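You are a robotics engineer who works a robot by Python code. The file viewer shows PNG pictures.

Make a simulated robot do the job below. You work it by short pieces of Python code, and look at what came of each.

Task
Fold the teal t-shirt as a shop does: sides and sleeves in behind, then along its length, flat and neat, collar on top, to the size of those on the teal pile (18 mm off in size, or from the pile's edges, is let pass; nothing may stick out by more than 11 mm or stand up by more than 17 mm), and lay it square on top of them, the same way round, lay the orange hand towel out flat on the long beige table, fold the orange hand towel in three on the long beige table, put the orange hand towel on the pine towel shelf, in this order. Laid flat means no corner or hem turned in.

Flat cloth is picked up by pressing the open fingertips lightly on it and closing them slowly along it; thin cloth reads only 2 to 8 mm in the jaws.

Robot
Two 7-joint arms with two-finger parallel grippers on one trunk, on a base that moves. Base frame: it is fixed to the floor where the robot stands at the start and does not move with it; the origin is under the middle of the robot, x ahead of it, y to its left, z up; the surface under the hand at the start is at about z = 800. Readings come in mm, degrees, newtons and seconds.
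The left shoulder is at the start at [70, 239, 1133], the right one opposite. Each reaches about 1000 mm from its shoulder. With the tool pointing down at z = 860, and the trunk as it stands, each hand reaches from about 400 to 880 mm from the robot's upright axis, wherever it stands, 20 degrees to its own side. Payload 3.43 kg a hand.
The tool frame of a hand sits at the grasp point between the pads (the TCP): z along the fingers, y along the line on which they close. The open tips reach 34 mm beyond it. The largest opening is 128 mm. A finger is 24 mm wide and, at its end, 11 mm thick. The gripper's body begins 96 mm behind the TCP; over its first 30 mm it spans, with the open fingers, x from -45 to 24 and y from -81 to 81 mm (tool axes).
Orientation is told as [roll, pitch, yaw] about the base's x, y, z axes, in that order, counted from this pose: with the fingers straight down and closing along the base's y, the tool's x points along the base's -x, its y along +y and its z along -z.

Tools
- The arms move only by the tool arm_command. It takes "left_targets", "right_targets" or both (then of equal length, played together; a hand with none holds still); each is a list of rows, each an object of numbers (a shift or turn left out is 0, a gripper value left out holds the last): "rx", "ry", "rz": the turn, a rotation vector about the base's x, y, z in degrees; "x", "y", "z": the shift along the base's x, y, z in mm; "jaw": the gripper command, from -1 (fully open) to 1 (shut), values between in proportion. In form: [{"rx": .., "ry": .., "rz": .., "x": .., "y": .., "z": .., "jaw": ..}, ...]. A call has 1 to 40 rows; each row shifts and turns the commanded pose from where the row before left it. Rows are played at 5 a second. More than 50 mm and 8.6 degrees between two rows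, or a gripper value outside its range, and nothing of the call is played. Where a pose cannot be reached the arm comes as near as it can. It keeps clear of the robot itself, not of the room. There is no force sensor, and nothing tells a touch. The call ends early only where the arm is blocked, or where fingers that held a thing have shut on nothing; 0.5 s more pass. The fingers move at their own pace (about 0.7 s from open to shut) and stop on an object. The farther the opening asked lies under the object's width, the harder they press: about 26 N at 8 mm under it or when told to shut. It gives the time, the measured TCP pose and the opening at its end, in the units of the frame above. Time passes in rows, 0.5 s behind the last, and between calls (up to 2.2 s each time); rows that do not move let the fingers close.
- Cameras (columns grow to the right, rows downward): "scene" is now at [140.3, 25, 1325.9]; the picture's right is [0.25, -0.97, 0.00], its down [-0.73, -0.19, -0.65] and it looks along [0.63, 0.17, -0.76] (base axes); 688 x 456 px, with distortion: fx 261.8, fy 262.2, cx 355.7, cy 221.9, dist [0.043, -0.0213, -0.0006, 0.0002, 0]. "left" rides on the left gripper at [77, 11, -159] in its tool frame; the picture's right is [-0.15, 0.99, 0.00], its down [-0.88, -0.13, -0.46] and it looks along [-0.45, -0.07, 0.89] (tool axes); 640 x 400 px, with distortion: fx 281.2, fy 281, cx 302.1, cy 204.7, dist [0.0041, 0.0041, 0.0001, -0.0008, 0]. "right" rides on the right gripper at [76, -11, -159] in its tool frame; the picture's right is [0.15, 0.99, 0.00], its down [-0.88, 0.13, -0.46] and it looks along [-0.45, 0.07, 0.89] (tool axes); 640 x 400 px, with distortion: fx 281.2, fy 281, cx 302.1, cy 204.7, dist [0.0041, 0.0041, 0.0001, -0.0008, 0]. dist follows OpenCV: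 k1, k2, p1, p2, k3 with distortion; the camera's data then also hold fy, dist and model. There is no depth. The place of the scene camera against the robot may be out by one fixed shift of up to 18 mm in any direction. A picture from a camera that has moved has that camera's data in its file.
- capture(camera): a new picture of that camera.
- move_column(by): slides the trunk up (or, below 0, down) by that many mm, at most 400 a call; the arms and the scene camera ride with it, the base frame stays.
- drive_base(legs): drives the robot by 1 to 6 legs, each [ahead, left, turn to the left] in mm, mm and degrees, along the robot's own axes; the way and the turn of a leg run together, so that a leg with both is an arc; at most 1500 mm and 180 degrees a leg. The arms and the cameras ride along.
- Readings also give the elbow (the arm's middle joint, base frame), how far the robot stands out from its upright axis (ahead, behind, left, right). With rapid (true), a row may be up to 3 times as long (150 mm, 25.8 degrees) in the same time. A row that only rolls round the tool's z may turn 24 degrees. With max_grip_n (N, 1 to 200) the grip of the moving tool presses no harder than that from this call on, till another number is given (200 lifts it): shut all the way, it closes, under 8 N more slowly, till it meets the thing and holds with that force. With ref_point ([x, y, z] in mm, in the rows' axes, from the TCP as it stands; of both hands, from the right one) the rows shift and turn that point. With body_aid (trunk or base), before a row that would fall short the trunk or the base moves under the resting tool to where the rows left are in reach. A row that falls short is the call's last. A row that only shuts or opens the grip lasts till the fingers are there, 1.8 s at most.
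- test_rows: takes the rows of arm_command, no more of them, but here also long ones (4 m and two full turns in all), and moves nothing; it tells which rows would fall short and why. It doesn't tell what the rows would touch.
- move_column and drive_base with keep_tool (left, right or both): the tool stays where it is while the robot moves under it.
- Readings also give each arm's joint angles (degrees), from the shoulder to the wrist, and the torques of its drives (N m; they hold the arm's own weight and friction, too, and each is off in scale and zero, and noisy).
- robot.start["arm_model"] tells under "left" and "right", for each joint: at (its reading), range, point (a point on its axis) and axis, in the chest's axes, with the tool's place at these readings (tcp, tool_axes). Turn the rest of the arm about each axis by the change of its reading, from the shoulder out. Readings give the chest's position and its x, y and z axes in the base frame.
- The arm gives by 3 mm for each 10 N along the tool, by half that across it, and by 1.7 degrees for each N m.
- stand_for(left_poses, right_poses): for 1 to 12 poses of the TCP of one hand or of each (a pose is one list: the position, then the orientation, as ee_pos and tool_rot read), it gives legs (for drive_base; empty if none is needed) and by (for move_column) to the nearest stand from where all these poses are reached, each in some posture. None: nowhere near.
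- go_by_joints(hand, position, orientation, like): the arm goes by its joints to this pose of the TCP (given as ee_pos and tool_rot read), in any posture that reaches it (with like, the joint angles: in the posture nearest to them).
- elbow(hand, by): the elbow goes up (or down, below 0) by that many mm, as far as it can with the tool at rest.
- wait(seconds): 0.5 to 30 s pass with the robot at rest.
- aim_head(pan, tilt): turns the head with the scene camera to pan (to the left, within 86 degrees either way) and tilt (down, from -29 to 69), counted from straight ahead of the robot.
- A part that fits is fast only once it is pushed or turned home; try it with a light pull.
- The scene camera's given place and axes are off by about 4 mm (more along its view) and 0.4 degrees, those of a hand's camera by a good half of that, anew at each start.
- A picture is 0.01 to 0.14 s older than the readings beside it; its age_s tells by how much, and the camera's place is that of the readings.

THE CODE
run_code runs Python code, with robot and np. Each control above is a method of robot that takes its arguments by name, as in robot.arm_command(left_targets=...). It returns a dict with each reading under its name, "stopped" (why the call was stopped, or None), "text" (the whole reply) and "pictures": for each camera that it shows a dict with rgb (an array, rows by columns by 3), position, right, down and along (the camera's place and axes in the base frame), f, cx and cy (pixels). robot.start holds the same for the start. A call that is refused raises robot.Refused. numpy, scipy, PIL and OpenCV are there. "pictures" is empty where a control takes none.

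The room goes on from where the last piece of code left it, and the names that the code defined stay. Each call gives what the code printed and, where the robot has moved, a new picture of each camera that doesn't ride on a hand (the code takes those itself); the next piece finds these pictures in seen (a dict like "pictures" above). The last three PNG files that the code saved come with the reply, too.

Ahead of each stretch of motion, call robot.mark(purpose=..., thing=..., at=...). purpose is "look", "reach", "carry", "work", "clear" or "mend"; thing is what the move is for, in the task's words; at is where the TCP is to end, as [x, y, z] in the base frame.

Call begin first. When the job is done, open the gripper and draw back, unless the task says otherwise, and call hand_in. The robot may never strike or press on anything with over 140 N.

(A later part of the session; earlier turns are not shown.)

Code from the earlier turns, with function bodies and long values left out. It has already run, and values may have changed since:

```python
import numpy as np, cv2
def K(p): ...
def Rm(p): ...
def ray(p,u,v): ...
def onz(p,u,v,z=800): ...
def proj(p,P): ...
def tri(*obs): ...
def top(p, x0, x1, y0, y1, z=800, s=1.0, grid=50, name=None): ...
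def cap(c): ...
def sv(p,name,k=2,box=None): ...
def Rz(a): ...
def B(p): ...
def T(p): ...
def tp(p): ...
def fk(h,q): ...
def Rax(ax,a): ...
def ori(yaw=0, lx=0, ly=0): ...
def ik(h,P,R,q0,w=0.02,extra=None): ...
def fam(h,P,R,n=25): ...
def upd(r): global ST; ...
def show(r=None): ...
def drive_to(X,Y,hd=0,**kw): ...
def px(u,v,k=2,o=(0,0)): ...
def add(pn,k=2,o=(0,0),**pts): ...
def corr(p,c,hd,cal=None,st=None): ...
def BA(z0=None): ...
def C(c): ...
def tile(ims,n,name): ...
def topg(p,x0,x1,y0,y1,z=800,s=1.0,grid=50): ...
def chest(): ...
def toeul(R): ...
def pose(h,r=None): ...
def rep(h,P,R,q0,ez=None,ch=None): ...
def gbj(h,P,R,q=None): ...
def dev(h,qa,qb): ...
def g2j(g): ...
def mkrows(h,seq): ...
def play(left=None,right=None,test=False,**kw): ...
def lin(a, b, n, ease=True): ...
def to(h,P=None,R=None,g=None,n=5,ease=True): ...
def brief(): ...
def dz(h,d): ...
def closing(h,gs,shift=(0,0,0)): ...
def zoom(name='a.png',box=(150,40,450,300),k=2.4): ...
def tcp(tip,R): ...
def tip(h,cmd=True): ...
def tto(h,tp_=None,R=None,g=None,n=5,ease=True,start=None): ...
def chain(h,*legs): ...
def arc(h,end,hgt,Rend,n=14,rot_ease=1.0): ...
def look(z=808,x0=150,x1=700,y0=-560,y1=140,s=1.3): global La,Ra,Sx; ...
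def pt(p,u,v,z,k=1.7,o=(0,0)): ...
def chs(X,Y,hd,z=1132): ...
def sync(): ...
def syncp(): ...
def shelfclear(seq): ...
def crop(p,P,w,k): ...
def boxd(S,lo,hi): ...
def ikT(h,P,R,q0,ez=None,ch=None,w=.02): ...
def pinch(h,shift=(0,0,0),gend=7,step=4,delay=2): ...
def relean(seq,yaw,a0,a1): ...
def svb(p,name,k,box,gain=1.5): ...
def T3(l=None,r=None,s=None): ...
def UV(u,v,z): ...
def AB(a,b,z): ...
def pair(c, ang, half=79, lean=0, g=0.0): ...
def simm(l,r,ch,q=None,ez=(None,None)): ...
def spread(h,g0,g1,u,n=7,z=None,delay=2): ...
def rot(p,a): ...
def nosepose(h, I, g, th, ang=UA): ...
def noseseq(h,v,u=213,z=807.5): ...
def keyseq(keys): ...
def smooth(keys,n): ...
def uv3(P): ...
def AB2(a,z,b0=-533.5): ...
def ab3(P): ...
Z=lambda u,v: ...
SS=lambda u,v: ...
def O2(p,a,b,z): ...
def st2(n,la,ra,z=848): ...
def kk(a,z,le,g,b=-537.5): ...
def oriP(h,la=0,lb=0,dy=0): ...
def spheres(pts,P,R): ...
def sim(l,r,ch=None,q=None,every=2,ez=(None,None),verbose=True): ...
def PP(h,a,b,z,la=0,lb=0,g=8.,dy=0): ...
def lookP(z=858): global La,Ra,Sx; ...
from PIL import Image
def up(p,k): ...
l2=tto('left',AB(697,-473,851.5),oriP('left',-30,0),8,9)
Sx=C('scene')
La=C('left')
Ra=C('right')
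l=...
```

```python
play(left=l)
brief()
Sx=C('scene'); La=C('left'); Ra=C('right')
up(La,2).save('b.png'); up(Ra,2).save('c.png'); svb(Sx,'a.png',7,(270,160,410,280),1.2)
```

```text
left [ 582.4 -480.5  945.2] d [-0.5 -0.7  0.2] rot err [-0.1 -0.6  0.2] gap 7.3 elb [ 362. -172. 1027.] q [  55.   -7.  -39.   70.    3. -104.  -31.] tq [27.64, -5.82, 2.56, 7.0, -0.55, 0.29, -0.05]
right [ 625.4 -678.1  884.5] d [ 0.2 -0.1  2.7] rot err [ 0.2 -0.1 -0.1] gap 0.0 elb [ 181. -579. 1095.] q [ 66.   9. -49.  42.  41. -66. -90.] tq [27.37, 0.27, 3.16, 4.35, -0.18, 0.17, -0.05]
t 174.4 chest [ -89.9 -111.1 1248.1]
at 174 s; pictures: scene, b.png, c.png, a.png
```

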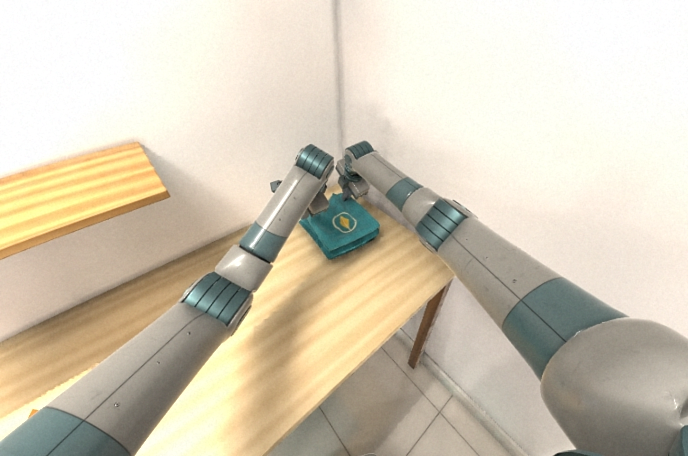

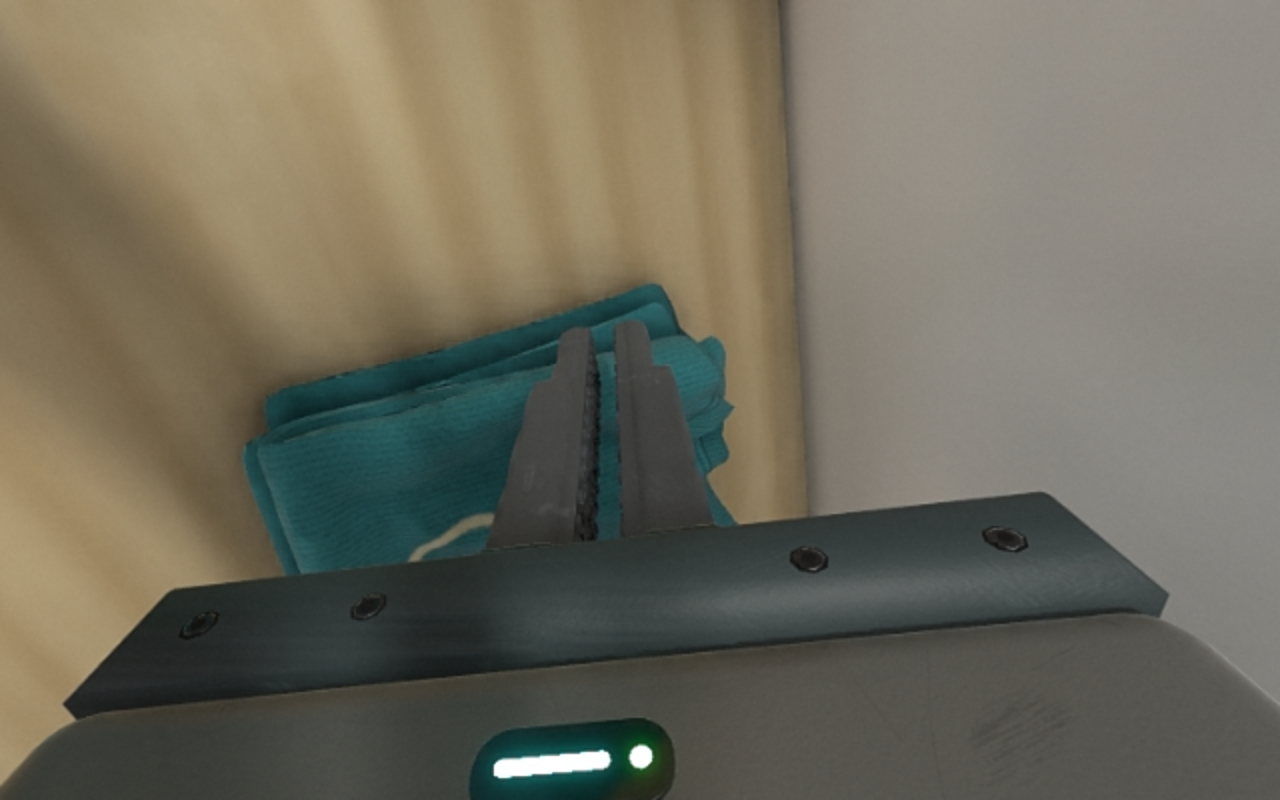

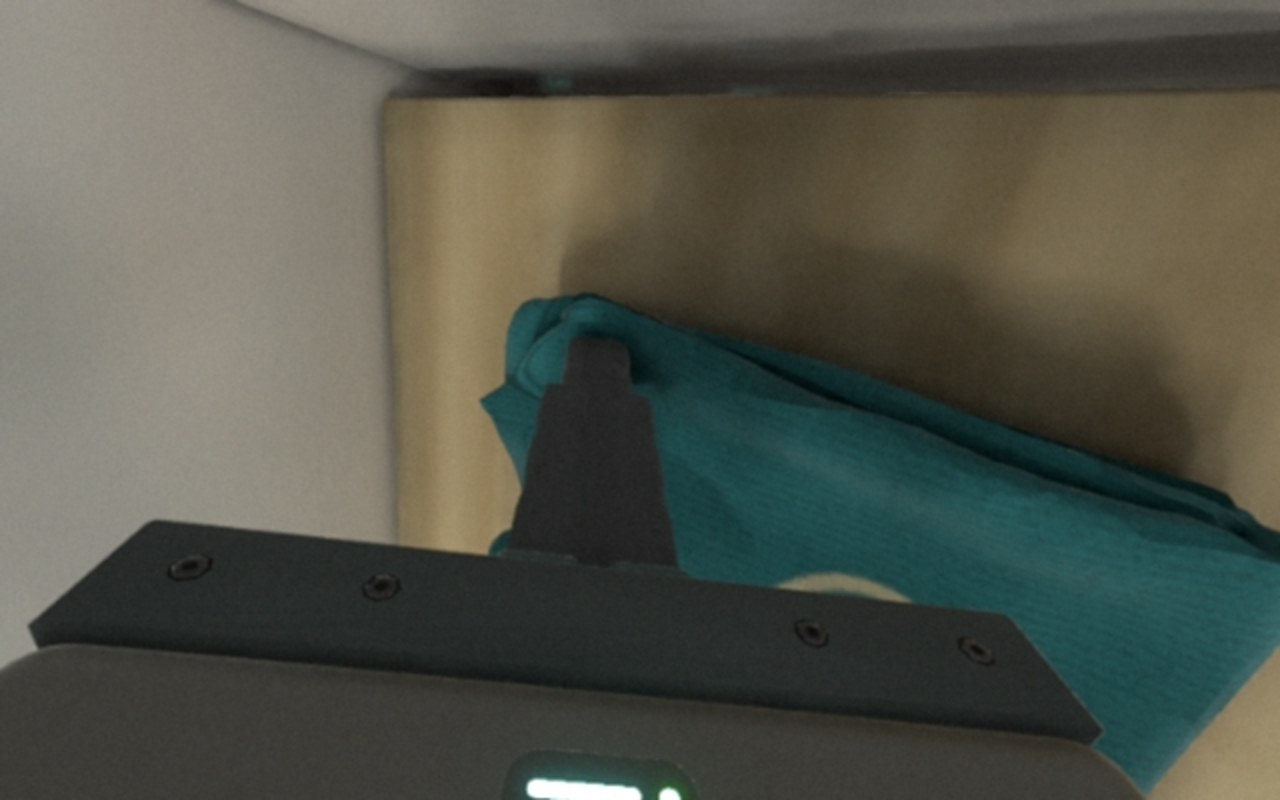

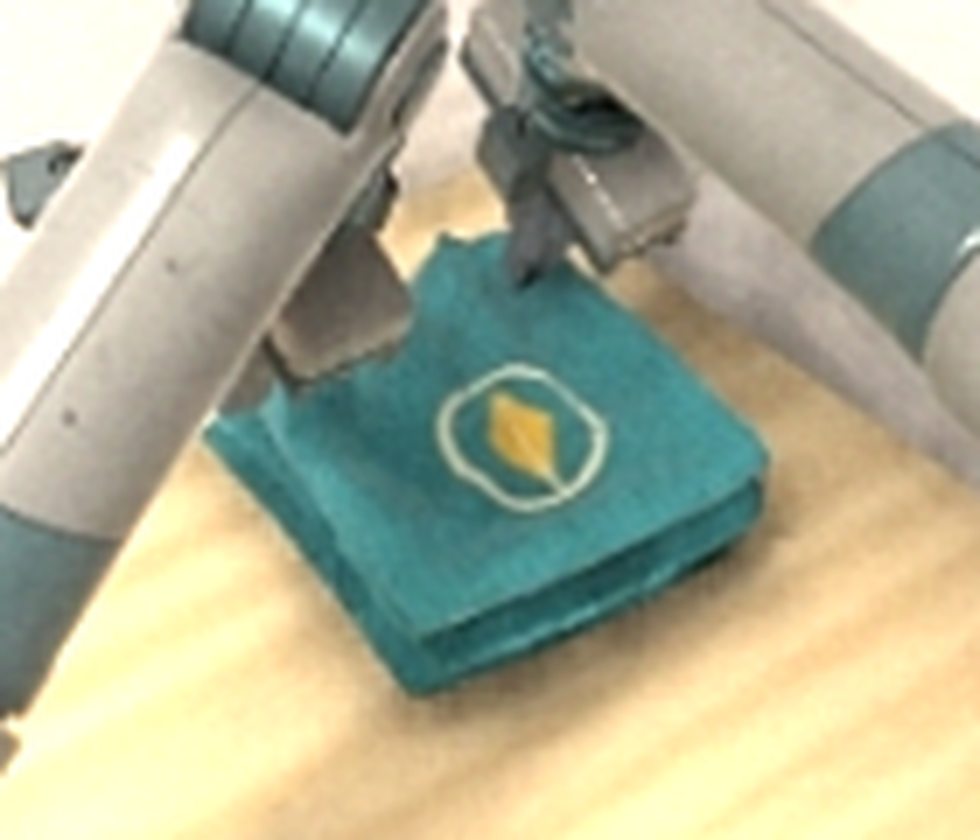

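```python
r=chain('right',dict(tp_=AB(690,-624,890),R=oriP('right',-28,6),g=0,n=3),dict(tp_=AB(575,-632,935),R=oriP('right',-24,4),g=0,n=5))
l=chain('left',dict(tp_=AB(580,-440,930),R=oriP('left',-28,0),g=8,n=8))
sim(l,r)
```

```text
0  l q[55, -7, -38, 70, 4, -104, -31] e0 el[363, -176, 1026] r q[66, 9, -49, 42, 41, -67, -90] e0 el[182, -585, 1095] rw/bw/shelf/arms/table [52, 157, 128, 90, 130]
2  l q[54, -8, -39, 73, 3, -106, -30] e0 el[358, -178, 1022] r q[67, 11, -49, 48, 41, -71, -88] e0 el[174, -598, 1098] rw/bw/shelf/arms/table [51, 164, 137, 88, 146]
4  l q[54, -9, -40, 75, 3, -109, -29] e0 el[351, -182, 1018] r q[64, 17, -48, 62, 43, -79, -84] e0 el[139, -630, 1083] rw/bw/shelf/arms/table [49, 204, 148, 91, 142]
6  l q[53, -10, -40, 77, 2, -111, -29] e0 el[345, -185, 1015] r q[62, 24, -46, 76, 46, -87, -80] e0 el[99, -662, 1075] rw/bw/shelf/arms/table [46, 255, 157, 90, 139]
7  l q[53, -10, -40, 78, 2, -111, -28] e0 el[344, -186, 1014] r q[61, 25, -46, 79, 47, -89, -79] e0 el[88, -670, 1074] rw/bw/shelf/arms/table [46, 261, 159, 90, 139]
at 174 s; pictures: none, as the robot has not moved
```

```python
robot.mark(purpose='clear',thing='teal t-shirt',at=B(r[-1][0]).tolist())
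play(left=l,right=r)
brief()
lookP(858)
up(La,2).save('a.png'); up(Ra,2).save('b.png')
```

```text
left [ 521.8 -490.4  960. ] d [-0.  -1.1 -0. ] rot err [-0.1 -0.6  0.2] gap 7.3 elb [ 342. -184. 1015.] q [  53.  -10.  -41.   78.    1. -112.  -28.] tq [25.47, -7.13, 2.7, 6.64, -0.49, 0.05, -0.04]
right [ 501.7 -678.8  965.7] d [-0.1 -0.8 -0.3] rot err [ 0.1 -0.1  0.1] gap 0.0 elb [  84. -667. 1074.] q [ 61.  26. -45.  80.  47. -89. -79.] tq [27.5, 3.38, 6.99, 4.33, -0.15, 0.17, 0.0]
t 176.5 chest [ -89.8 -112.1 1248.1]
at 177 s; pictures: scene, c.png, a.png, b.png
```

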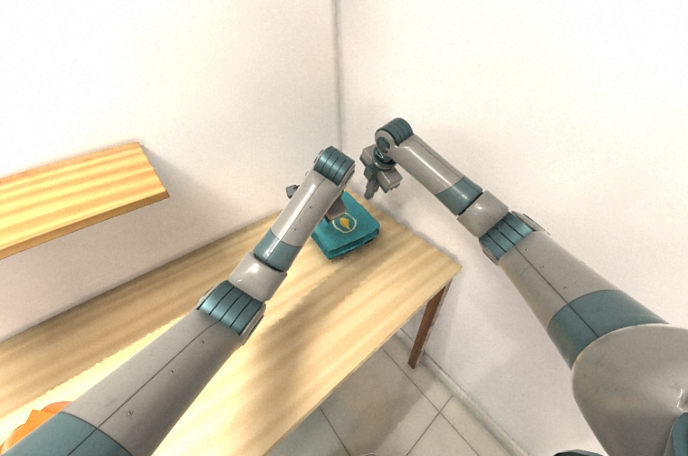

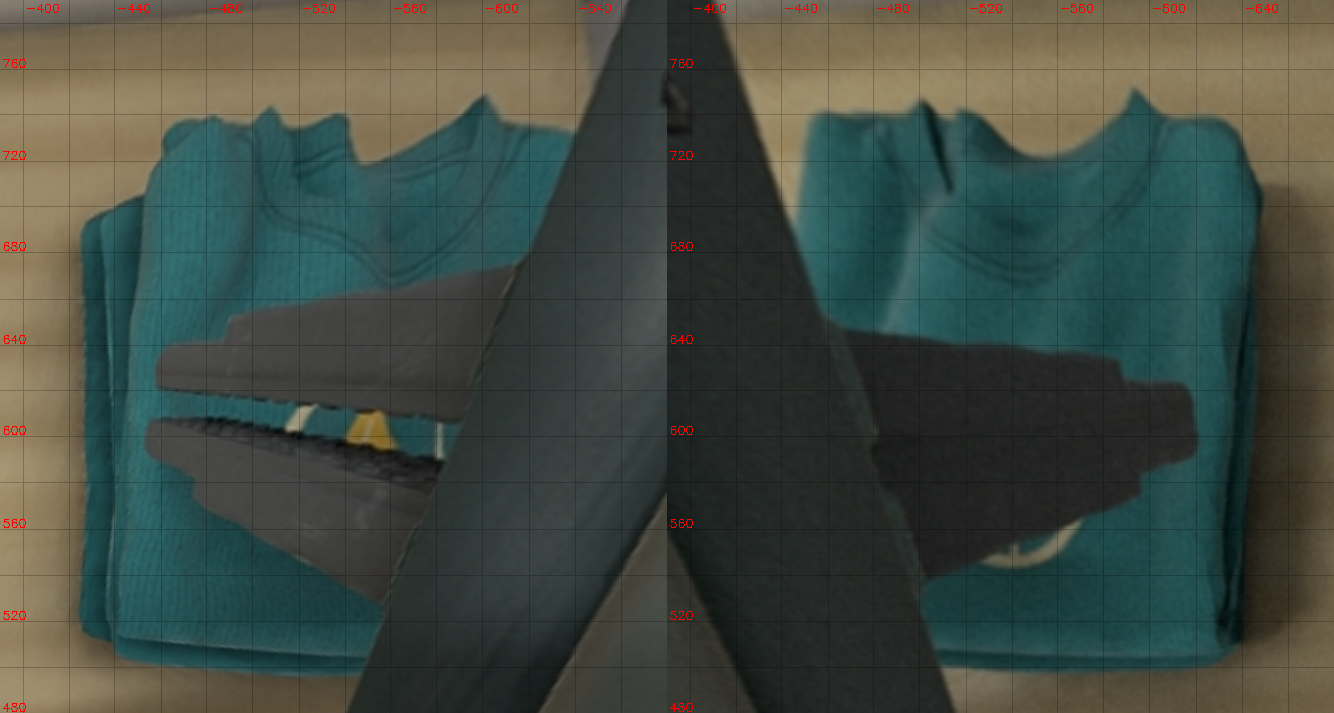

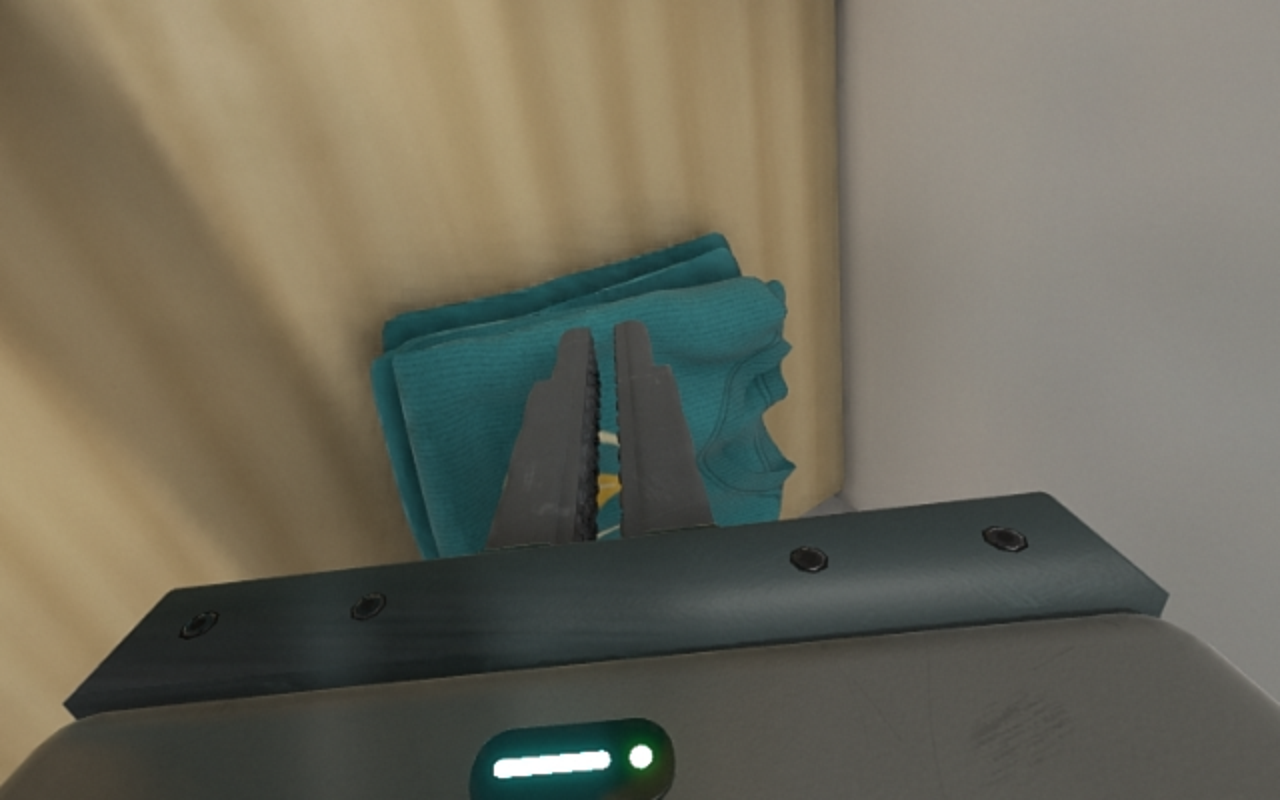

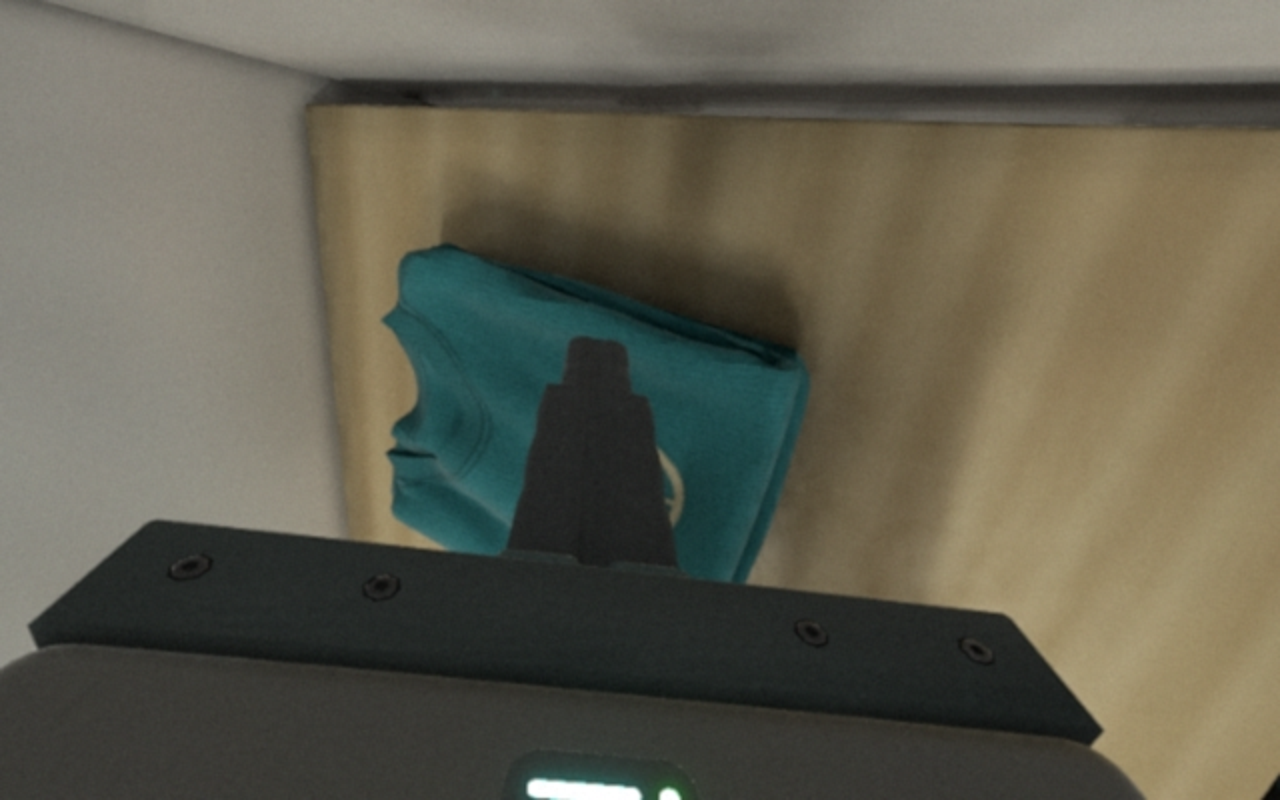

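```python
print(La.keys())
print(ab3(La['position']),ab3(Ra['position']),ab3(Sx['position']))
svb(La,'a.png',8,(320,105,420,265),1.6); svb(Ra,'b.png',8,(180,110,290,285),1.6)
def tr(n,l,r):
    out=tri((La,*px(*l)),(Ra,*px(*r)))
    print(n,out if isinstance(out,tuple) else ab3(out))
tr('right collar tip',(795,467),(382,319))
tr('left collar tip',(792,347),(387,453))
tr('pleat',(787,397),(393,432))
```

```text
dict_keys(['position', 'right', 'down', 'along', 'f', 'cx', 'cy', 'fy', 'dist', 'model', 'age_s', 'rgb'])
[ 498.  -364.4 1106.2] [ 503.9 -700.2 1123.8] [  33.1 -202.2 1451.1]
right collar tip (array([ 687.28048403, -661.3078894 ,  863.29270669]), [array([ 0.8, -0. ]), array([0.9, 0. ])])
left collar tip (array([ 691.648894  , -570.24726914,  862.68478434]), [array([ 0.5, -0. ]), array([ 0.5, -0. ])])
pleat (array([ 674.21217255, -594.03877906,  874.37136329]), [array([ 0.6, -0. ]), array([ 0.6, -0. ])])
at 177 s; pictures: a.png, b.png
```

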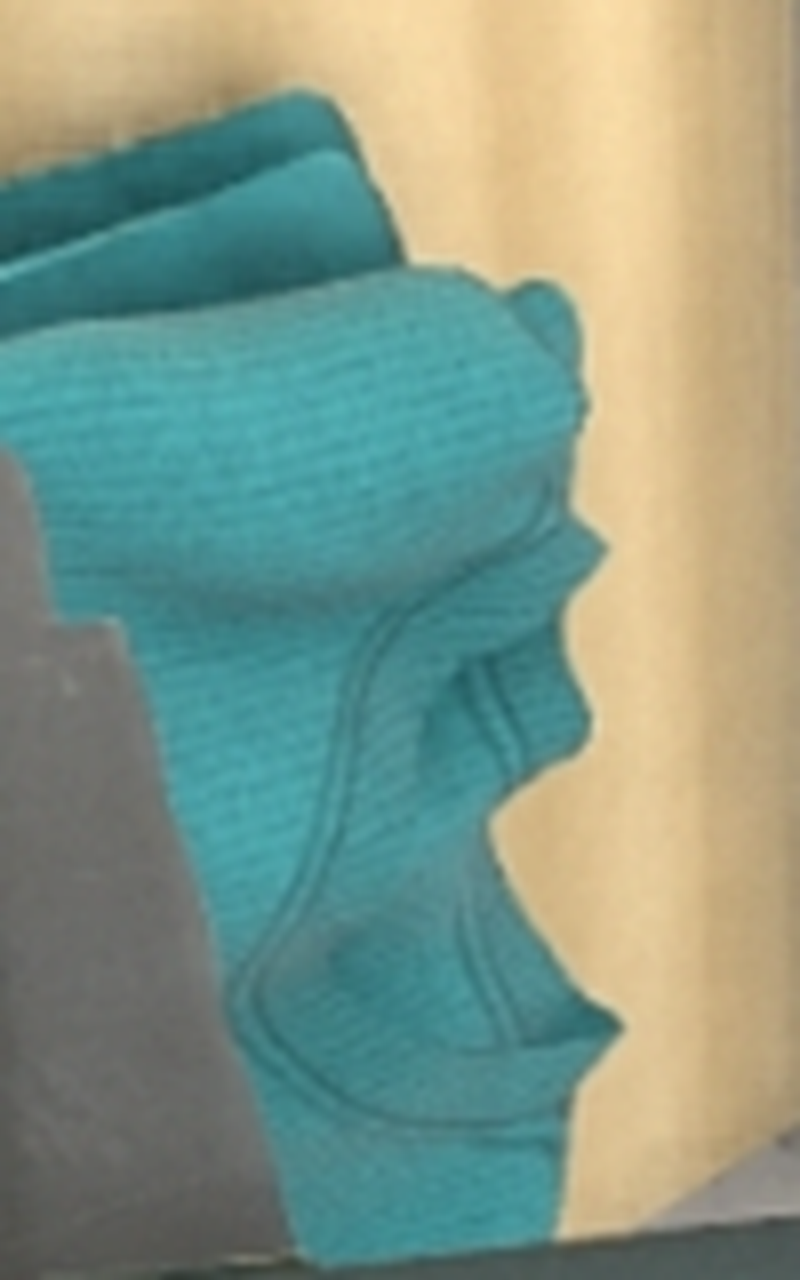

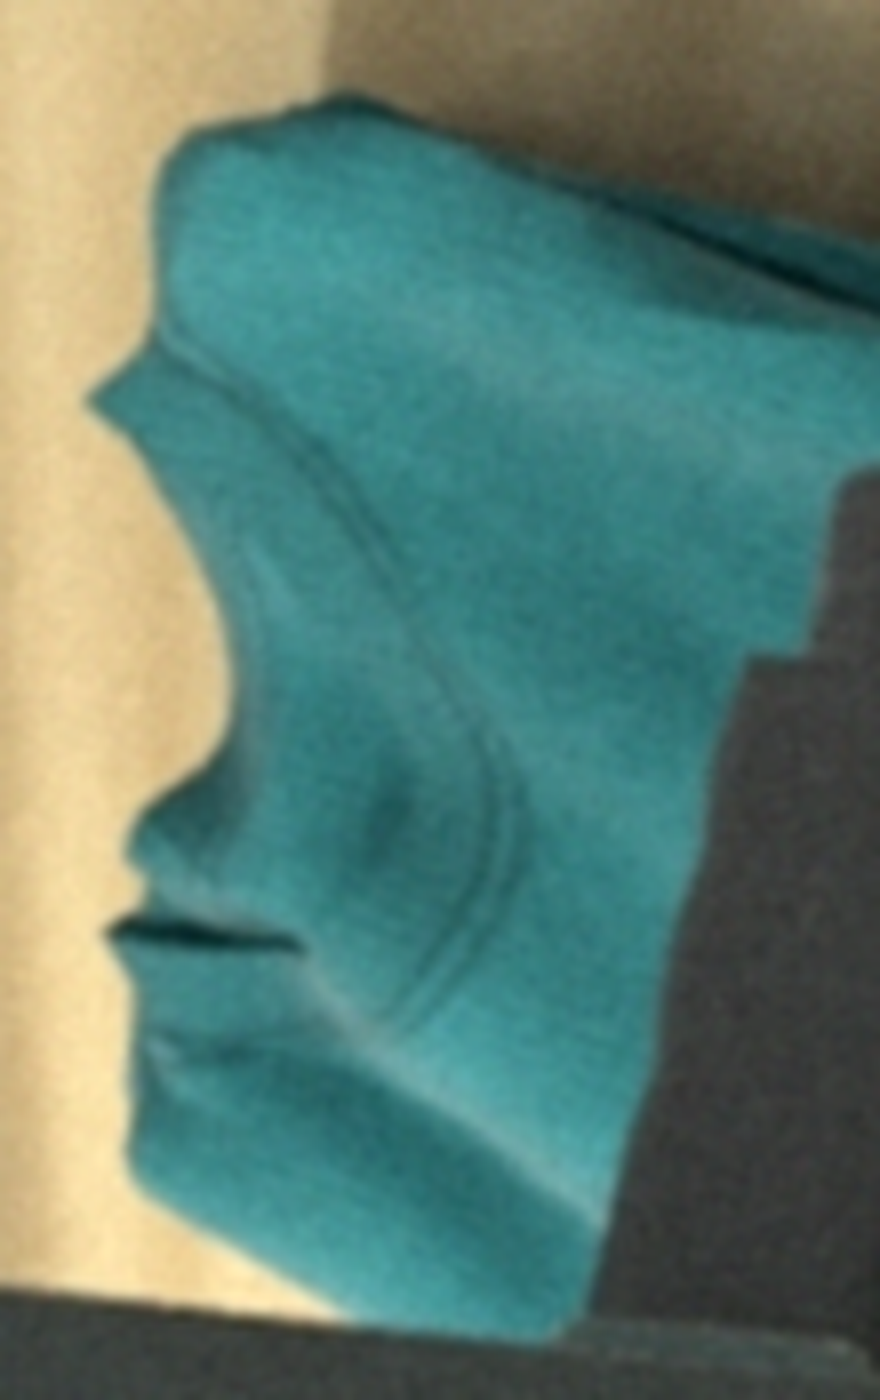

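```python
def curve3(pa_,A_,pb_,B_,z0=830,z1=910):
    Bp=np.array(B_,float); out=[]
    def dist(q):
        best=1e9
        for i in range(len(Bp)-1):
            d=Bp[i+1]-Bp[i]; t=np.clip((q-Bp[i])@d/(d@d),0,1); best=min(best,np.linalg.norm(q-Bp[i]-t*d))
        return best
    for (u,v) in A_:
        zs=np.arange(z0,z1,0.5); ds=[]
        for z in zs:
            P=onz(pa_,u,v,z); ds.append(dist(np.array(proj(pb_,P)).ravel()[:2]))
        ds=np.array(ds); 
        idx=[i for i in range(1,len(zs)-1) if ds[i]<=ds[i-1] and ds[i]<ds[i+1] and ds[i]<1.2]
        print((round(u,1),round(v,1)),[ (np.round(ab3(onz(pa_,u,v,zs[i])),0).tolist(),round(ds[i],1)) for i in idx])
A_=[px(u,v,8,(320,105)) for u,v in [(548,490),(520,535),(460,570),(400,605),(365,660),(345,740),(330,820),(295,905),(255,970),(240,1005),(265,1050),(320,1095),(400,1125),(500,1135),(555,1135)]]
B_=[px(u,v,8,(180,110)) for u,v in [(165,340),(220,385),(300,450),(370,540),(440,650),(495,750),(510,830),(490,910),(450,975),(395,1030),(300,1050),(200,1060),(150,1040)]]
curve3(La,A_,Ra,B_)
```

```text
(388.1, 165.8) [([724.0, -490.0, 866.0], np.float64(0.0))]
(384.6, 171.4) [([716.0, -494.0, 869.0], np.float64(0.2))]
(377.1, 175.8) [([706.0, -497.0, 866.0], np.float64(0.1))]
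(369.6, 180.2) [([697.0, -500.0, 864.0], np.float64(0.2))]
(365.2, 187.1) [([689.0, -506.0, 866.0], np.float64(0.1))]
(362.7, 197.1) [([680.0, -514.0, 872.0], np.float64(0.0))]
(360.8, 207.1) [([672.0, -522.0, 878.0], np.float64(0.1))]
(356.4, 217.7) [([691.0, -559.0, 842.0], np.float64(0.1)), ([664.0, -532.0, 878.0], np.float64(0.0))]
(351.4, 225.8) [([669.0, -553.0, 862.0], np.float64(0.0)), ([663.0, -547.0, 869.0], np.float64(0.0))]
(349.6, 230.2) []
(352.7, 235.8) [([662.0, -559.0, 872.0], np.float64(0.0)), ([657.0, -554.0, 879.0], np.float64(0.0))]
(359.6, 241.4) [([673.0, -574.0, 870.0], np.float64(0.0)), ([650.0, -547.0, 900.0], np.float64(0.1))]
(369.6, 245.2) [([690.0, -589.0, 868.0], np.float64(0.1))]
(382.1, 246.4) [([712.0, -602.0, 866.0], np.float64(0.2))]
(388.9, 246.4) [([724.0, -607.0, 867.0], np.float64(0.2))]
at 177 s; pictures: none, as the robot has not moved
```

```python
Rl=oriP('left',-28,16); Rr=oriP('right',-28,4)
r=chain('right',dict(tp_=AB(675,-622,885),R=Rr,g=0,n=5),dict(tp_=AB(678,-622,852),R=Rr,g=0,n=4))
l=chain('left',dict(tp_=AB(700,-540,900),R=Rl,g=8,n=6),dict(tp_=AB(710,-550,869),R=Rl,g=8,n=3),dict(tp_=AB(710,-468,867),R=Rl,g=8,n=8,ease=False),dict(tp_=AB(690,-445,900),R=Rl,g=8,n=3))
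r=r+[r[-1]]*(len(l)-len(r))
sim(l,r)
```

```text
0  l q[53, -10, -40, 75, 3, -108, -29] e0 el[346, -189, 1019] r q[61, 24, -46, 76, 46, -87, -80] e0 el[97, -663, 1072] rw/bw/shelf/arms/table [46, 248, 155, 82, 142]
2  l q[57, -11, -37, 63, 5, -94, -30] e0 el[352, -202, 1041] r q[63, 18, -47, 64, 44, -79, -84] e0 el[130, -636, 1076] rw/bw/shelf/arms/table [47, 204, 142, 53, 161]
4  l q[62, -14, -33, 46, 8, -78, -32] e0 el[357, -222, 1077] r q[65, 13, -47, 53, 43, -72, -87] e0 el[158, -611, 1085] rw/bw/shelf/arms/table [47, 159, 129, 26, 153]
6  l q[65, -15, -32, 36, 9, -70, -33] e0 el[356, -235, 1098] r q[64, 13, -48, 51, 42, -70, -88] e0 el[159, -606, 1079] rw/bw/shelf/arms/table [47, 144, 126, 14, 136]
8  l q[68, -18, -32, 24, 10, -61, -34] e0 el[349, -251, 1122] r q[63, 12, -48, 49, 42, -68, -89] e0 el[160, -601, 1075] rw/bw/shelf/arms/table [47, 137, 131, 7, 120]
10  l q[63, -14, -32, 36, 9, -68, -34] e0 el[358, -225, 1085] r q[63, 12, -48, 49, 42, -68, -89] e0 el[160, -601, 1075] rw/bw/shelf/arms/table [47, 135, 125, 27, 120]
12  l q[60, -11, -33, 45, 9, -72, -34] e0 el[364, -204, 1061] r q[63, 12, -48, 49, 42, -68, -89] e0 el[160, -601, 1075] rw/bw/shelf/arms/table [47, 134, 121, 48, 120]
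14  l q[57, -8, -32, 51, 10, -75, -35] e0 el[369, -185, 1042] r q[63, 12, -48, 49, 42, -68, -89] e0 el[160, -601, 1075] rw/bw/shelf/arms/table [47, 132, 117, 68, 120]
16  l q[55, -6, -32, 57, 10, -77, -35] e0 el[372, -166, 1027] r q[63, 12, -48, 49, 42, -68, -89] e0 el[160, -601, 1075] rw/bw/shelf/arms/table [47, 130, 112, 89, 120]
18  l q[53, -4, -32, 66, 11, -84, -35] e0 el[374, -151, 1015] r q[63, 12, -48, 49, 42, -68, -89] e0 el[160, -601, 1075] rw/bw/shelf/arms/table [47, 143, 104, 106, 120]
19  l q[53, -3, -32, 69, 11, -86, -34] e0 el[375, -146, 1011] r q[63, 12, -48, 49, 42, -68, -89] e0 el[160, -601, 1075] rw/bw/shelf/arms/table [47, 148, 100, 114, 120]
at 177 s; pictures: none, as the robot has not moved
```

```python
def lowpt(R,g=0):
    # lowest corner of the fingertip ends relative to tip point, in AB axes
    best=None
    for sx in (-12,12):
        for sy in (-(g/2+11),(g/2+11)):
            v=R@np.array([sx,sy,0.]) if not hasattr(R,'apply') else R.apply([sx,sy,0.])
            if best is None or v[2]<best[2]: best=v
    return ab3(best)
Rl=oriP('left',-28,28); print(lowpt(Rl,0), lowpt(Rr,0))
r=chain('right',dict(tp_=AB(675,-622,885),R=Rr,g=0,n=5),dict(tp_=AB(678,-622,852),R=Rr,g=0,n=4))
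l=chain('left',dict(tp_=AB(700,-540,900),R=Rl,g=0,n=6),dict(tp_=AB(708,-555,872),R=Rl,g=0,n=3),dict(tp_=AB(708,-478,870),R=Rl,g=0,n=8,ease=False),dict(tp_=AB(690,-455,905),R=Rl,g=0,n=3))
r=r+[r[-1]]*(len(l)-len(r))
sim(l,r)
```

```text
[ -8.4   9.4 -10.4] [-9.5 11.8 -6. ]
0  l q[53, -10, -39, 76, 3, -107, -29] e0 el[346, -185, 1015] r q[61, 24, -46, 76, 46, -87, -80] e0 el[97, -663, 1072] rw/bw/shelf/arms/table [46, 248, 155, 85, 138]
2  l q[54, -9, -35, 69, 7, -91, -30] e0 el[352, -183, 1019] r q[63, 18, -47, 64, 44, -79, -84] e0 el[130, -636, 1076] rw/bw/shelf/arms/table [47, 203, 140, 66, 142]
4  l q[55, -9, -31, 58, 12, -74, -34] e0 el[359, -186, 1032] r q[65, 13, -47, 53, 43, -72, -87] e0 el[158, -611, 1085] rw/bw/shelf/arms/table [47, 156, 127, 49, 152]
6  l q[57, -10, -29, 51, 13, -66, -35] e0 el[360, -193, 1041] r q[64, 13, -48, 51, 42, -70, -88] e0 el[159, -606, 1079] rw/bw/shelf/arms/table [47, 140, 126, 39, 136]
8  l q[58, -12, -29, 44, 13, -61, -36] e0 el[357, -205, 1052] r q[63, 12, -48, 49, 42, -68, -89] e0 el[160, -601, 1075] rw/bw/shelf/arms/table [47, 136, 131, 28, 120]
10  l q[56, -9, -29, 50, 14, -64, -36] e0 el[360, -187, 1034] r q[63, 12, -48, 49, 42, -68, -89] e0 el[160, -601, 1075] rw/bw/shelf/arms/table [47, 134, 129, 47, 120]
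12  l q[53, -7, -29, 55, 14, -66, -37] e0 el[363, -170, 1019] r q[63, 12, -48, 49, 42, -68, -89] e0 el[160, -601, 1075] rw/bw/shelf/arms/table [47, 132, 124, 66, 120]
14  l q[52, -5, -29, 60, 15, -68, -37] e0 el[365, -154, 1006] r q[63, 12, -48, 49, 42, -68, -89] e0 el[160, -601, 1075] rw/bw/shelf/arms/table [47, 130, 119, 85, 120]
16  l q[50, -3, -28, 64, 16, -70, -38] e0 el[367, -138, 994] r q[63, 12, -48, 49, 42, -68, -89] e0 el[160, -601, 1075] rw/bw/shelf/arms/table [47, 129, 113, 105, 116]
18  l q[49, -2, -28, 72, 16, -76, -36] e0 el[368, -124, 986] r q[63, 12, -48, 49, 42, -68, -89] e0 el[160, -601, 1075] rw/bw/shelf/arms/table [47, 140, 99, 121, 111]
19  l q[48, -1, -28, 75, 16, -79, -36] e0 el[369, -119, 984] r q[63, 12, -48, 49, 42, -68, -89] e0 el[160, -601, 1075] rw/bw/shelf/arms/table [47, 144, 92, 128, 109]
at 177 s; pictures: none, as the robot has not moved
```

```python
robot.mark(purpose='work',thing='teal t-shirt',at=B(l[-1][0]).tolist())
l2=l+tto('left',AB(590,-440,930),oriP('left',-28,4),0,6,start=l[-1])
r2=r+chain('right',dict(tp_=AB(678,-622,852),R=Rr,g=0,n=1))*0
r2=r[:len(l)-1]
rr=tto('right',AB(670,-624,890),Rr,0,2,start=r[-1]); rr+=tto('right',AB(575,-632,935),oriP('right',-24,4),0,5,start=rr[-1])
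r2=r2+rr
print(len(l2),len(r2))
play(left=l2,right=r2)
brief()
lookP(858)
svb(La,'a.png',5,(170,95,430,290),1.6); svb(Ra,'b.png',5,(170,100,420,300),1.6)
```

```text
26 26
left [ 531.8 -488.6  960.9] d [-0.2 -0.7  1. ] rot err [ 0.1 -0.4  0.5] gap 0.0 elb [ 348. -171. 1010.] q [  52.   -8.  -40.   80.    4. -109.  -28.] tq [25.45, -5.18, 2.74, 6.88, -0.4, 0.18, -0.04]
right [ 501.1 -678.3  965.9] d [-0.7 -0.3 -0.1] rot err [ 0.2 -0.1  0.1] gap 0.0 elb [  83. -670. 1077.] q [ 61.  26. -46.  80.  48. -89. -78.] tq [27.09, 2.7, 6.76, 4.22, -0.22, 0.29, -0.07]
t 182.9 chest [ -89.8 -112.  1247.9]
at 183 s; pictures: scene, c.png, a.png, b.png
```

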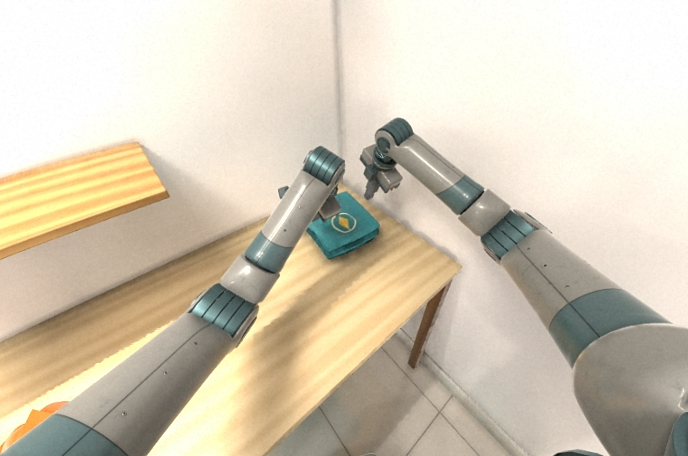

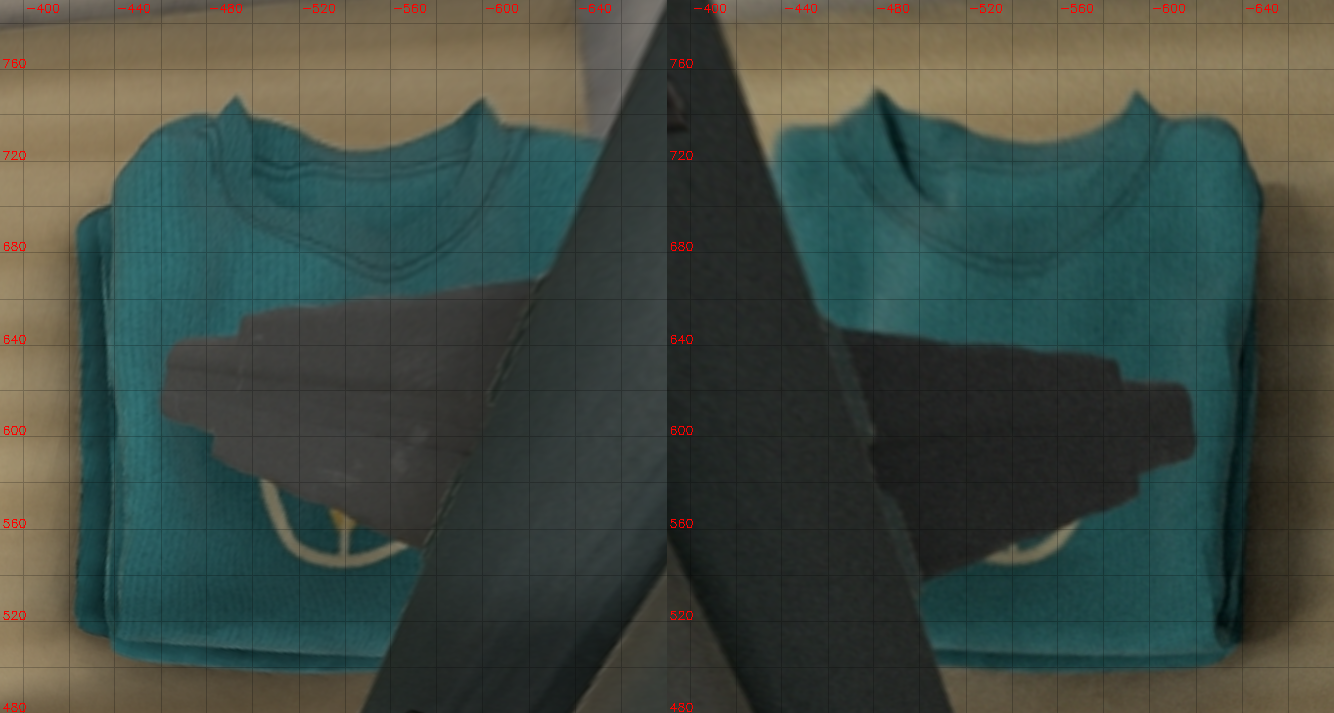

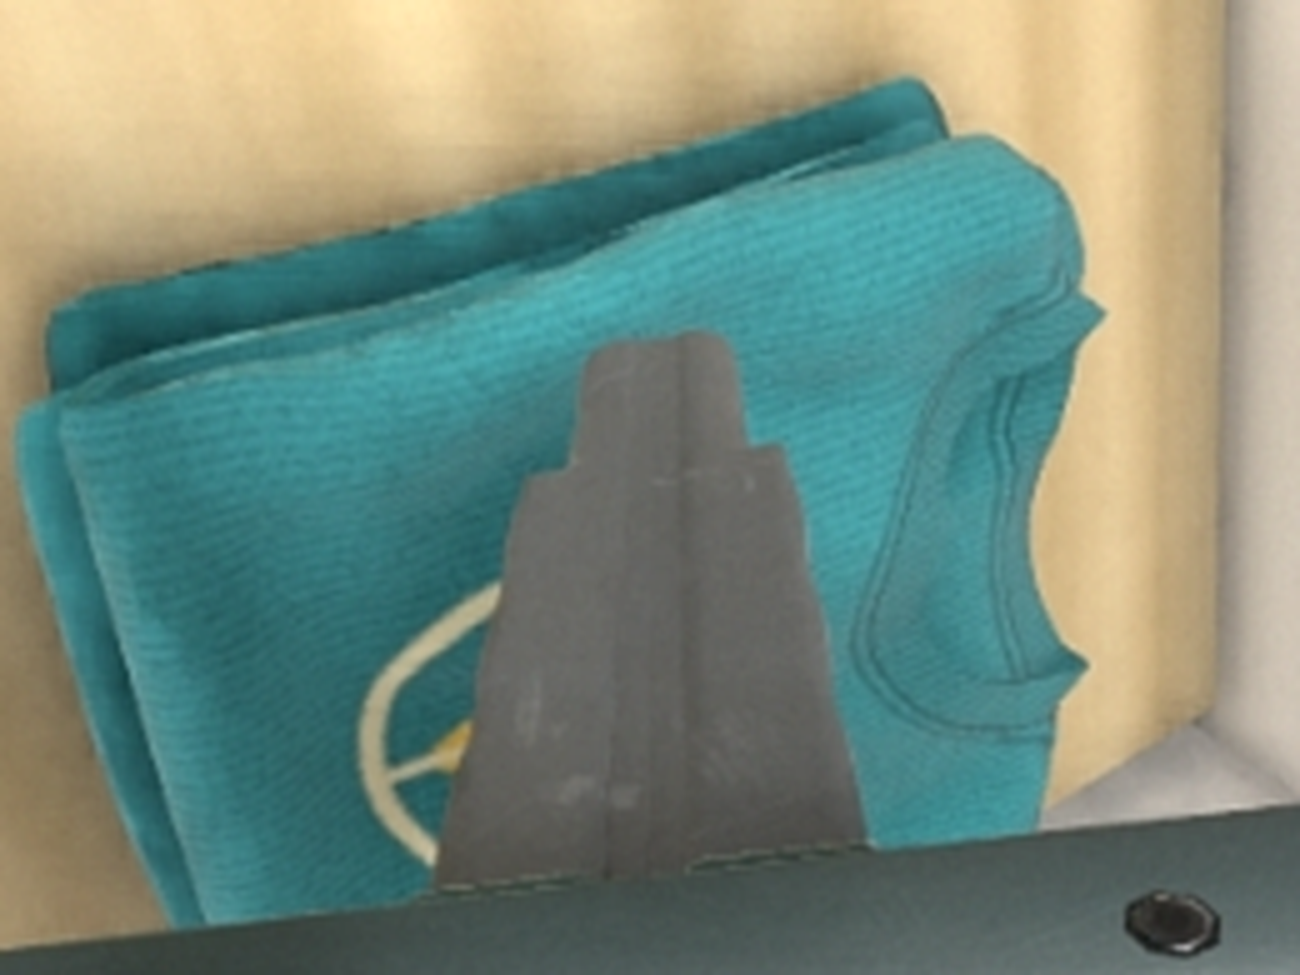

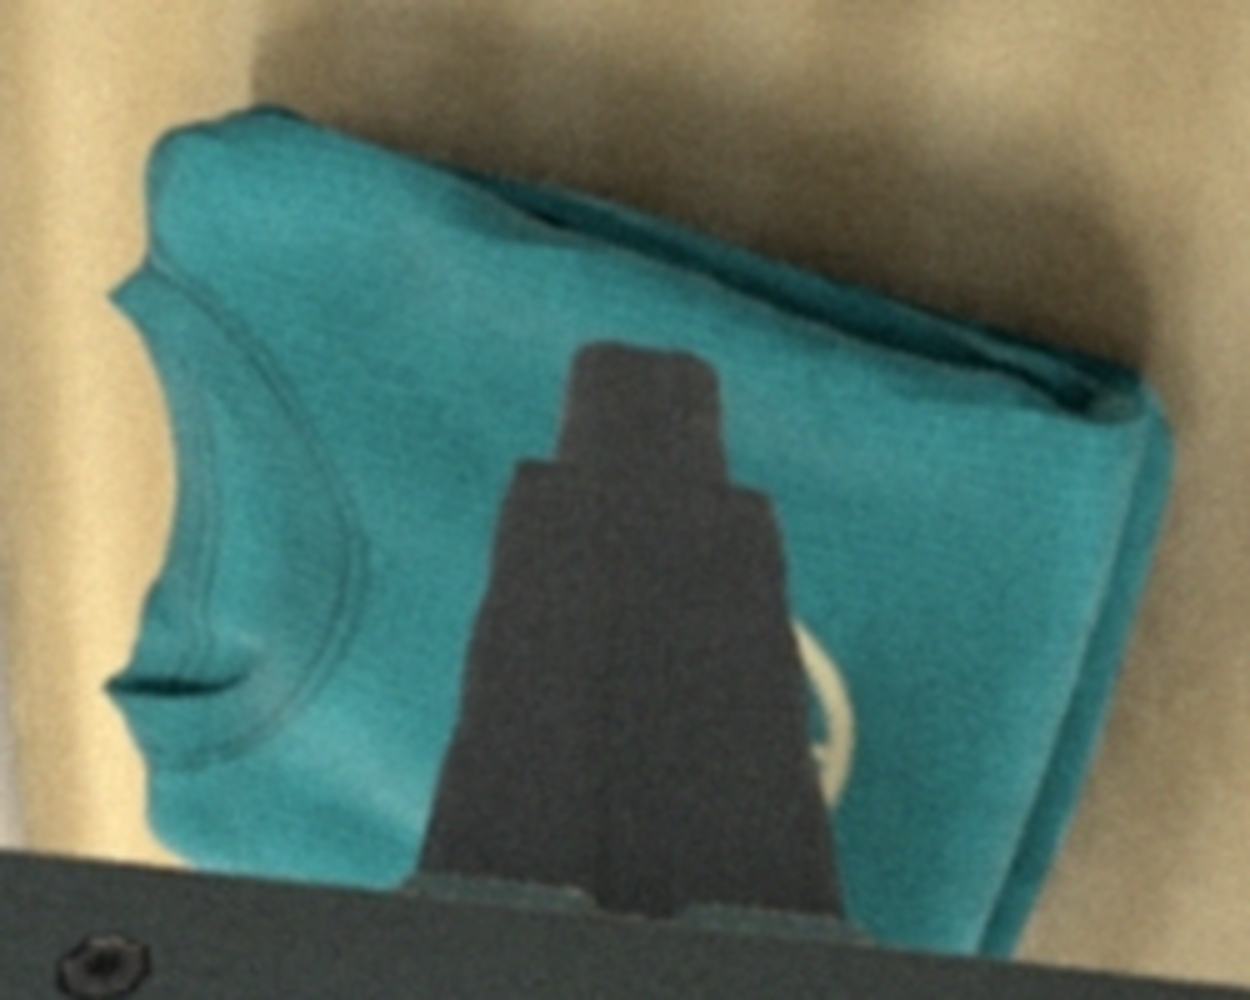

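```python
oa=(170,95); ob=(170,100)
A_=[px(u,v,5,oa) for u,v in [(1066,255),(1055,288),(1000,315),(955,360),(925,425),(905,495),(885,565),(864,615),(861,650),(880,690),(925,720),(980,732),(1045,733)]]
B_=[px(u,v,5,ob) for u,v in [(152,262),(200,295),(255,355),(300,425),(340,500),(358,555),(355,610),(330,665),(290,715),(240,750),(190,765),(150,760)]]
curve3(La,A_,Ra,B_)
print('print')
A_=[px(u,v,5,oa) for u,v in [(495,592),(430,640),(385,690),(372,740),(378,790),(400,825),(432,850)]]
B_=[px(u,v,5,ob) for u,v in [(790,625),(820,665),(840,705),(843,745),(835,790)]]
curve3(La,A_,Ra,B_)
def tr5(n,l,r):
    out=tri((La,*px(*l,5,oa)),(Ra,*px(*r,5,ob))); print(n,np.round(ab3(out[0]),1),np.round(out[1],1).tolist())
tr5('rtip',(1090,663),(106,294)); tr5('ltip',(1107,313),(102,686)); tr5('stem',(378,778),(838,745))
```

```text
(382.8, 145.6) [([728.0, -470.0, 865.0], np.float64(0.1))]
(380.6, 152.2) [([721.0, -475.0, 870.0], np.float64(0.1))]
(369.6, 157.6) [([708.0, -479.0, 866.0], np.float64(0.2))]
(360.6, 166.6) [([697.0, -487.0, 864.0], np.float64(0.0))]
(354.6, 179.6) [([686.0, -499.0, 866.0], np.float64(0.1))]
(350.6, 193.6) [([677.0, -512.0, 870.0], np.float64(0.0))]
(346.6, 207.6) [([692.0, -552.0, 840.0], np.float64(0.1)), ([668.0, -526.0, 874.0], np.float64(0.1))]
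(342.4, 217.6) [([664.0, -541.0, 870.0], np.float64(0.5))]
(341.8, 224.6) []
(345.6, 232.6) [([665.0, -561.0, 873.0], np.float64(0.0)), ([655.0, -547.0, 888.0], np.float64(0.1))]
(354.6, 238.6) [([680.0, -579.0, 870.0], np.float64(0.1))]
(365.6, 241.0) [([701.0, -595.0, 867.0], np.float64(0.0))]
(378.6, 241.2) [([724.0, -607.0, 866.0], np.float64(0.3))]
print
(268.6, 213.0) []
(255.6, 222.6) []
(246.6, 232.6) []
(244.0, 242.6) [([550.0, -538.0, 845.0], np.float64(0.0))]
(245.2, 252.6) [([545.0, -537.0, 864.0], np.float64(0.4))]
(249.6, 259.6) [([548.0, -550.0, 861.0], np.float64(0.1))]
(256.0, 264.6) [([553.0, -560.0, 862.0], np.float64(0.2))]
rtip [ 745.9 -596.1  861.6] [[0.9, 0.0], [1.1, 0.0]]
ltip [ 742.8 -488.5  865.6] [[1.0, -0.0], [0.9, -0.1]]
stem [ 548.  -541.4  854.2] [[0.7, -0.2], [0.7, 0.2]]
at 183 s; pictures: none, as the robot has not moved
```

```python
Rl=oriP('left',-30,2); lp=lowpt(Rl,0); print(lp)
def dab(h,R,a,b,z,zup=882,nd=3,hold=1,start=None,g=0,nt=2):
    lp=lowpt(R,g); off=np.array([lp[0],0,lp[2]])
    s=tto(h,AB(a-off[0],b,zup-off[2]),R,g,nt,start=start)
    s+=tto(h,AB(a-off[0],b,z-off[2]),R,g,nd,start=s[-1])
    s+=[s[-1]]*hold
    s+=tto(h,AB(a-off[0],b,zup-off[2]),R,g,2,start=s[-1])
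    return s
Rl=oriP('left',-32,6)
l=dab('left',Rl,668,-527,850,nt=5)
sim(l,None)
```

```text
[-9.4 11.9 -5.9]
0  l q[53, -9, -39, 76, 4, -105, -28] e0 el[351, -180, 1015] rw/bw/shelf/arms/table [46, 240, 149, 90, 139]
2  l q[58, -12, -40, 59, 3, -92, -28] e0 el[349, -210, 1047] rw/bw/shelf/arms/table [46, 207, 148, 59, 168]
4  l q[64, -17, -39, 40, 3, -79, -28] e0 el[342, -242, 1090] rw/bw/shelf/arms/table [46, 181, 142, 35, 150]
6  l q[63, -17, -40, 37, 2, -76, -27] e0 el[337, -243, 1085] rw/bw/shelf/arms/table [46, 181, 148, 37, 127]
8  l q[62, -17, -40, 36, 2, -74, -27] e0 el[335, -244, 1083] rw/bw/shelf/arms/table [46, 181, 150, 37, 118]
10  l q[64, -17, -39, 40, 3, -79, -28] e0 el[342, -242, 1090] rw/bw/shelf/arms/table [46, 181, 142, 35, 150]
at 183 s; pictures: none, as the robot has not moved
```

```python
l=dab('left',Rl,675,-527,850,nt=5)
l+=dab('left',Rl,645,-527,850,nt=1,start=l[-1])
l+=tto('left',AB(545,-440,930),oriP('left',-30,6),0,6,start=l[-1])
sim(l[-6:],None,q=None,every=5)
robot.mark(purpose='work',thing='teal t-shirt',at=B(l[7][0]).tolist())
play(left=l[:9]); brief()
Lp=C('left'); 
play(left=l[9:]); brief()
lookP(865)
svb(La,'a.png',4,(170,95,470,300),1.6); svb(Lp,'b.png',3,(100,50,500,300),1.6)
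```

```text
0  l q[58, -15, -41, 54, 2, -88, -26] e0 el[338, -223, 1053] rw/bw/shelf/arms/table [46, 215, 155, 45, 155]
5  l q[48, -8, -42, 90, 2, -112, -25] e0 el[332, -165, 982] rw/bw/shelf/arms/table [46, 270, 179, 106, 107]
left [ 615.9 -582.4  886.1] d [ 0.1 -0.5  0.4] rot err [-0.  -0.3  0.5] gap 0.0 elb [ 333. -244. 1092.] q [ 64. -18. -39.  34.   2. -73. -27.] tq [28.14, -5.33, 0.38, 8.04, -0.46, 0.11, -0.02]
right [ 501.2 -678.2  965.9] d [-0.6 -0.3 -0.1] rot err [ 0.2 -0.1  0.1] gap 0.0 elb [  83. -670. 1077.] q [ 61.  26. -46.  80.  48. -89. -78.] tq [27.17, 2.85, 6.85, 4.54, -0.22, 0.24, -0.03]
t 185.4 chest [ -89.8 -112.3 1247.9]
left [ 485.5 -481.1  959.8] d [-0.8  1.5  0.5] rot err [-0.3 -0.4  0.2] gap 0.0 elb [ 331. -160.  981.] q [  48.   -8.  -43.   90.    2. -112.  -24.] tq [24.41, -7.07, 2.81, 6.55, -0.39, 0.18, -0.14]
right [ 501.2 -678.4  965.8] d [-0.6 -0.4 -0.2] rot err [ 0.2 -0.1  0.1] gap 0.0 elb [  83. -670. 1076.] q [ 61.  26. -46.  80.  48. -89. -78.] tq [27.13, 2.62, 6.84, 4.58, -0.27, 0.23, 0.01]
t 189.0 chest [ -90.  -111.9 1247.1]
at 189 s; pictures: scene, c.png, a.png, b.png
```

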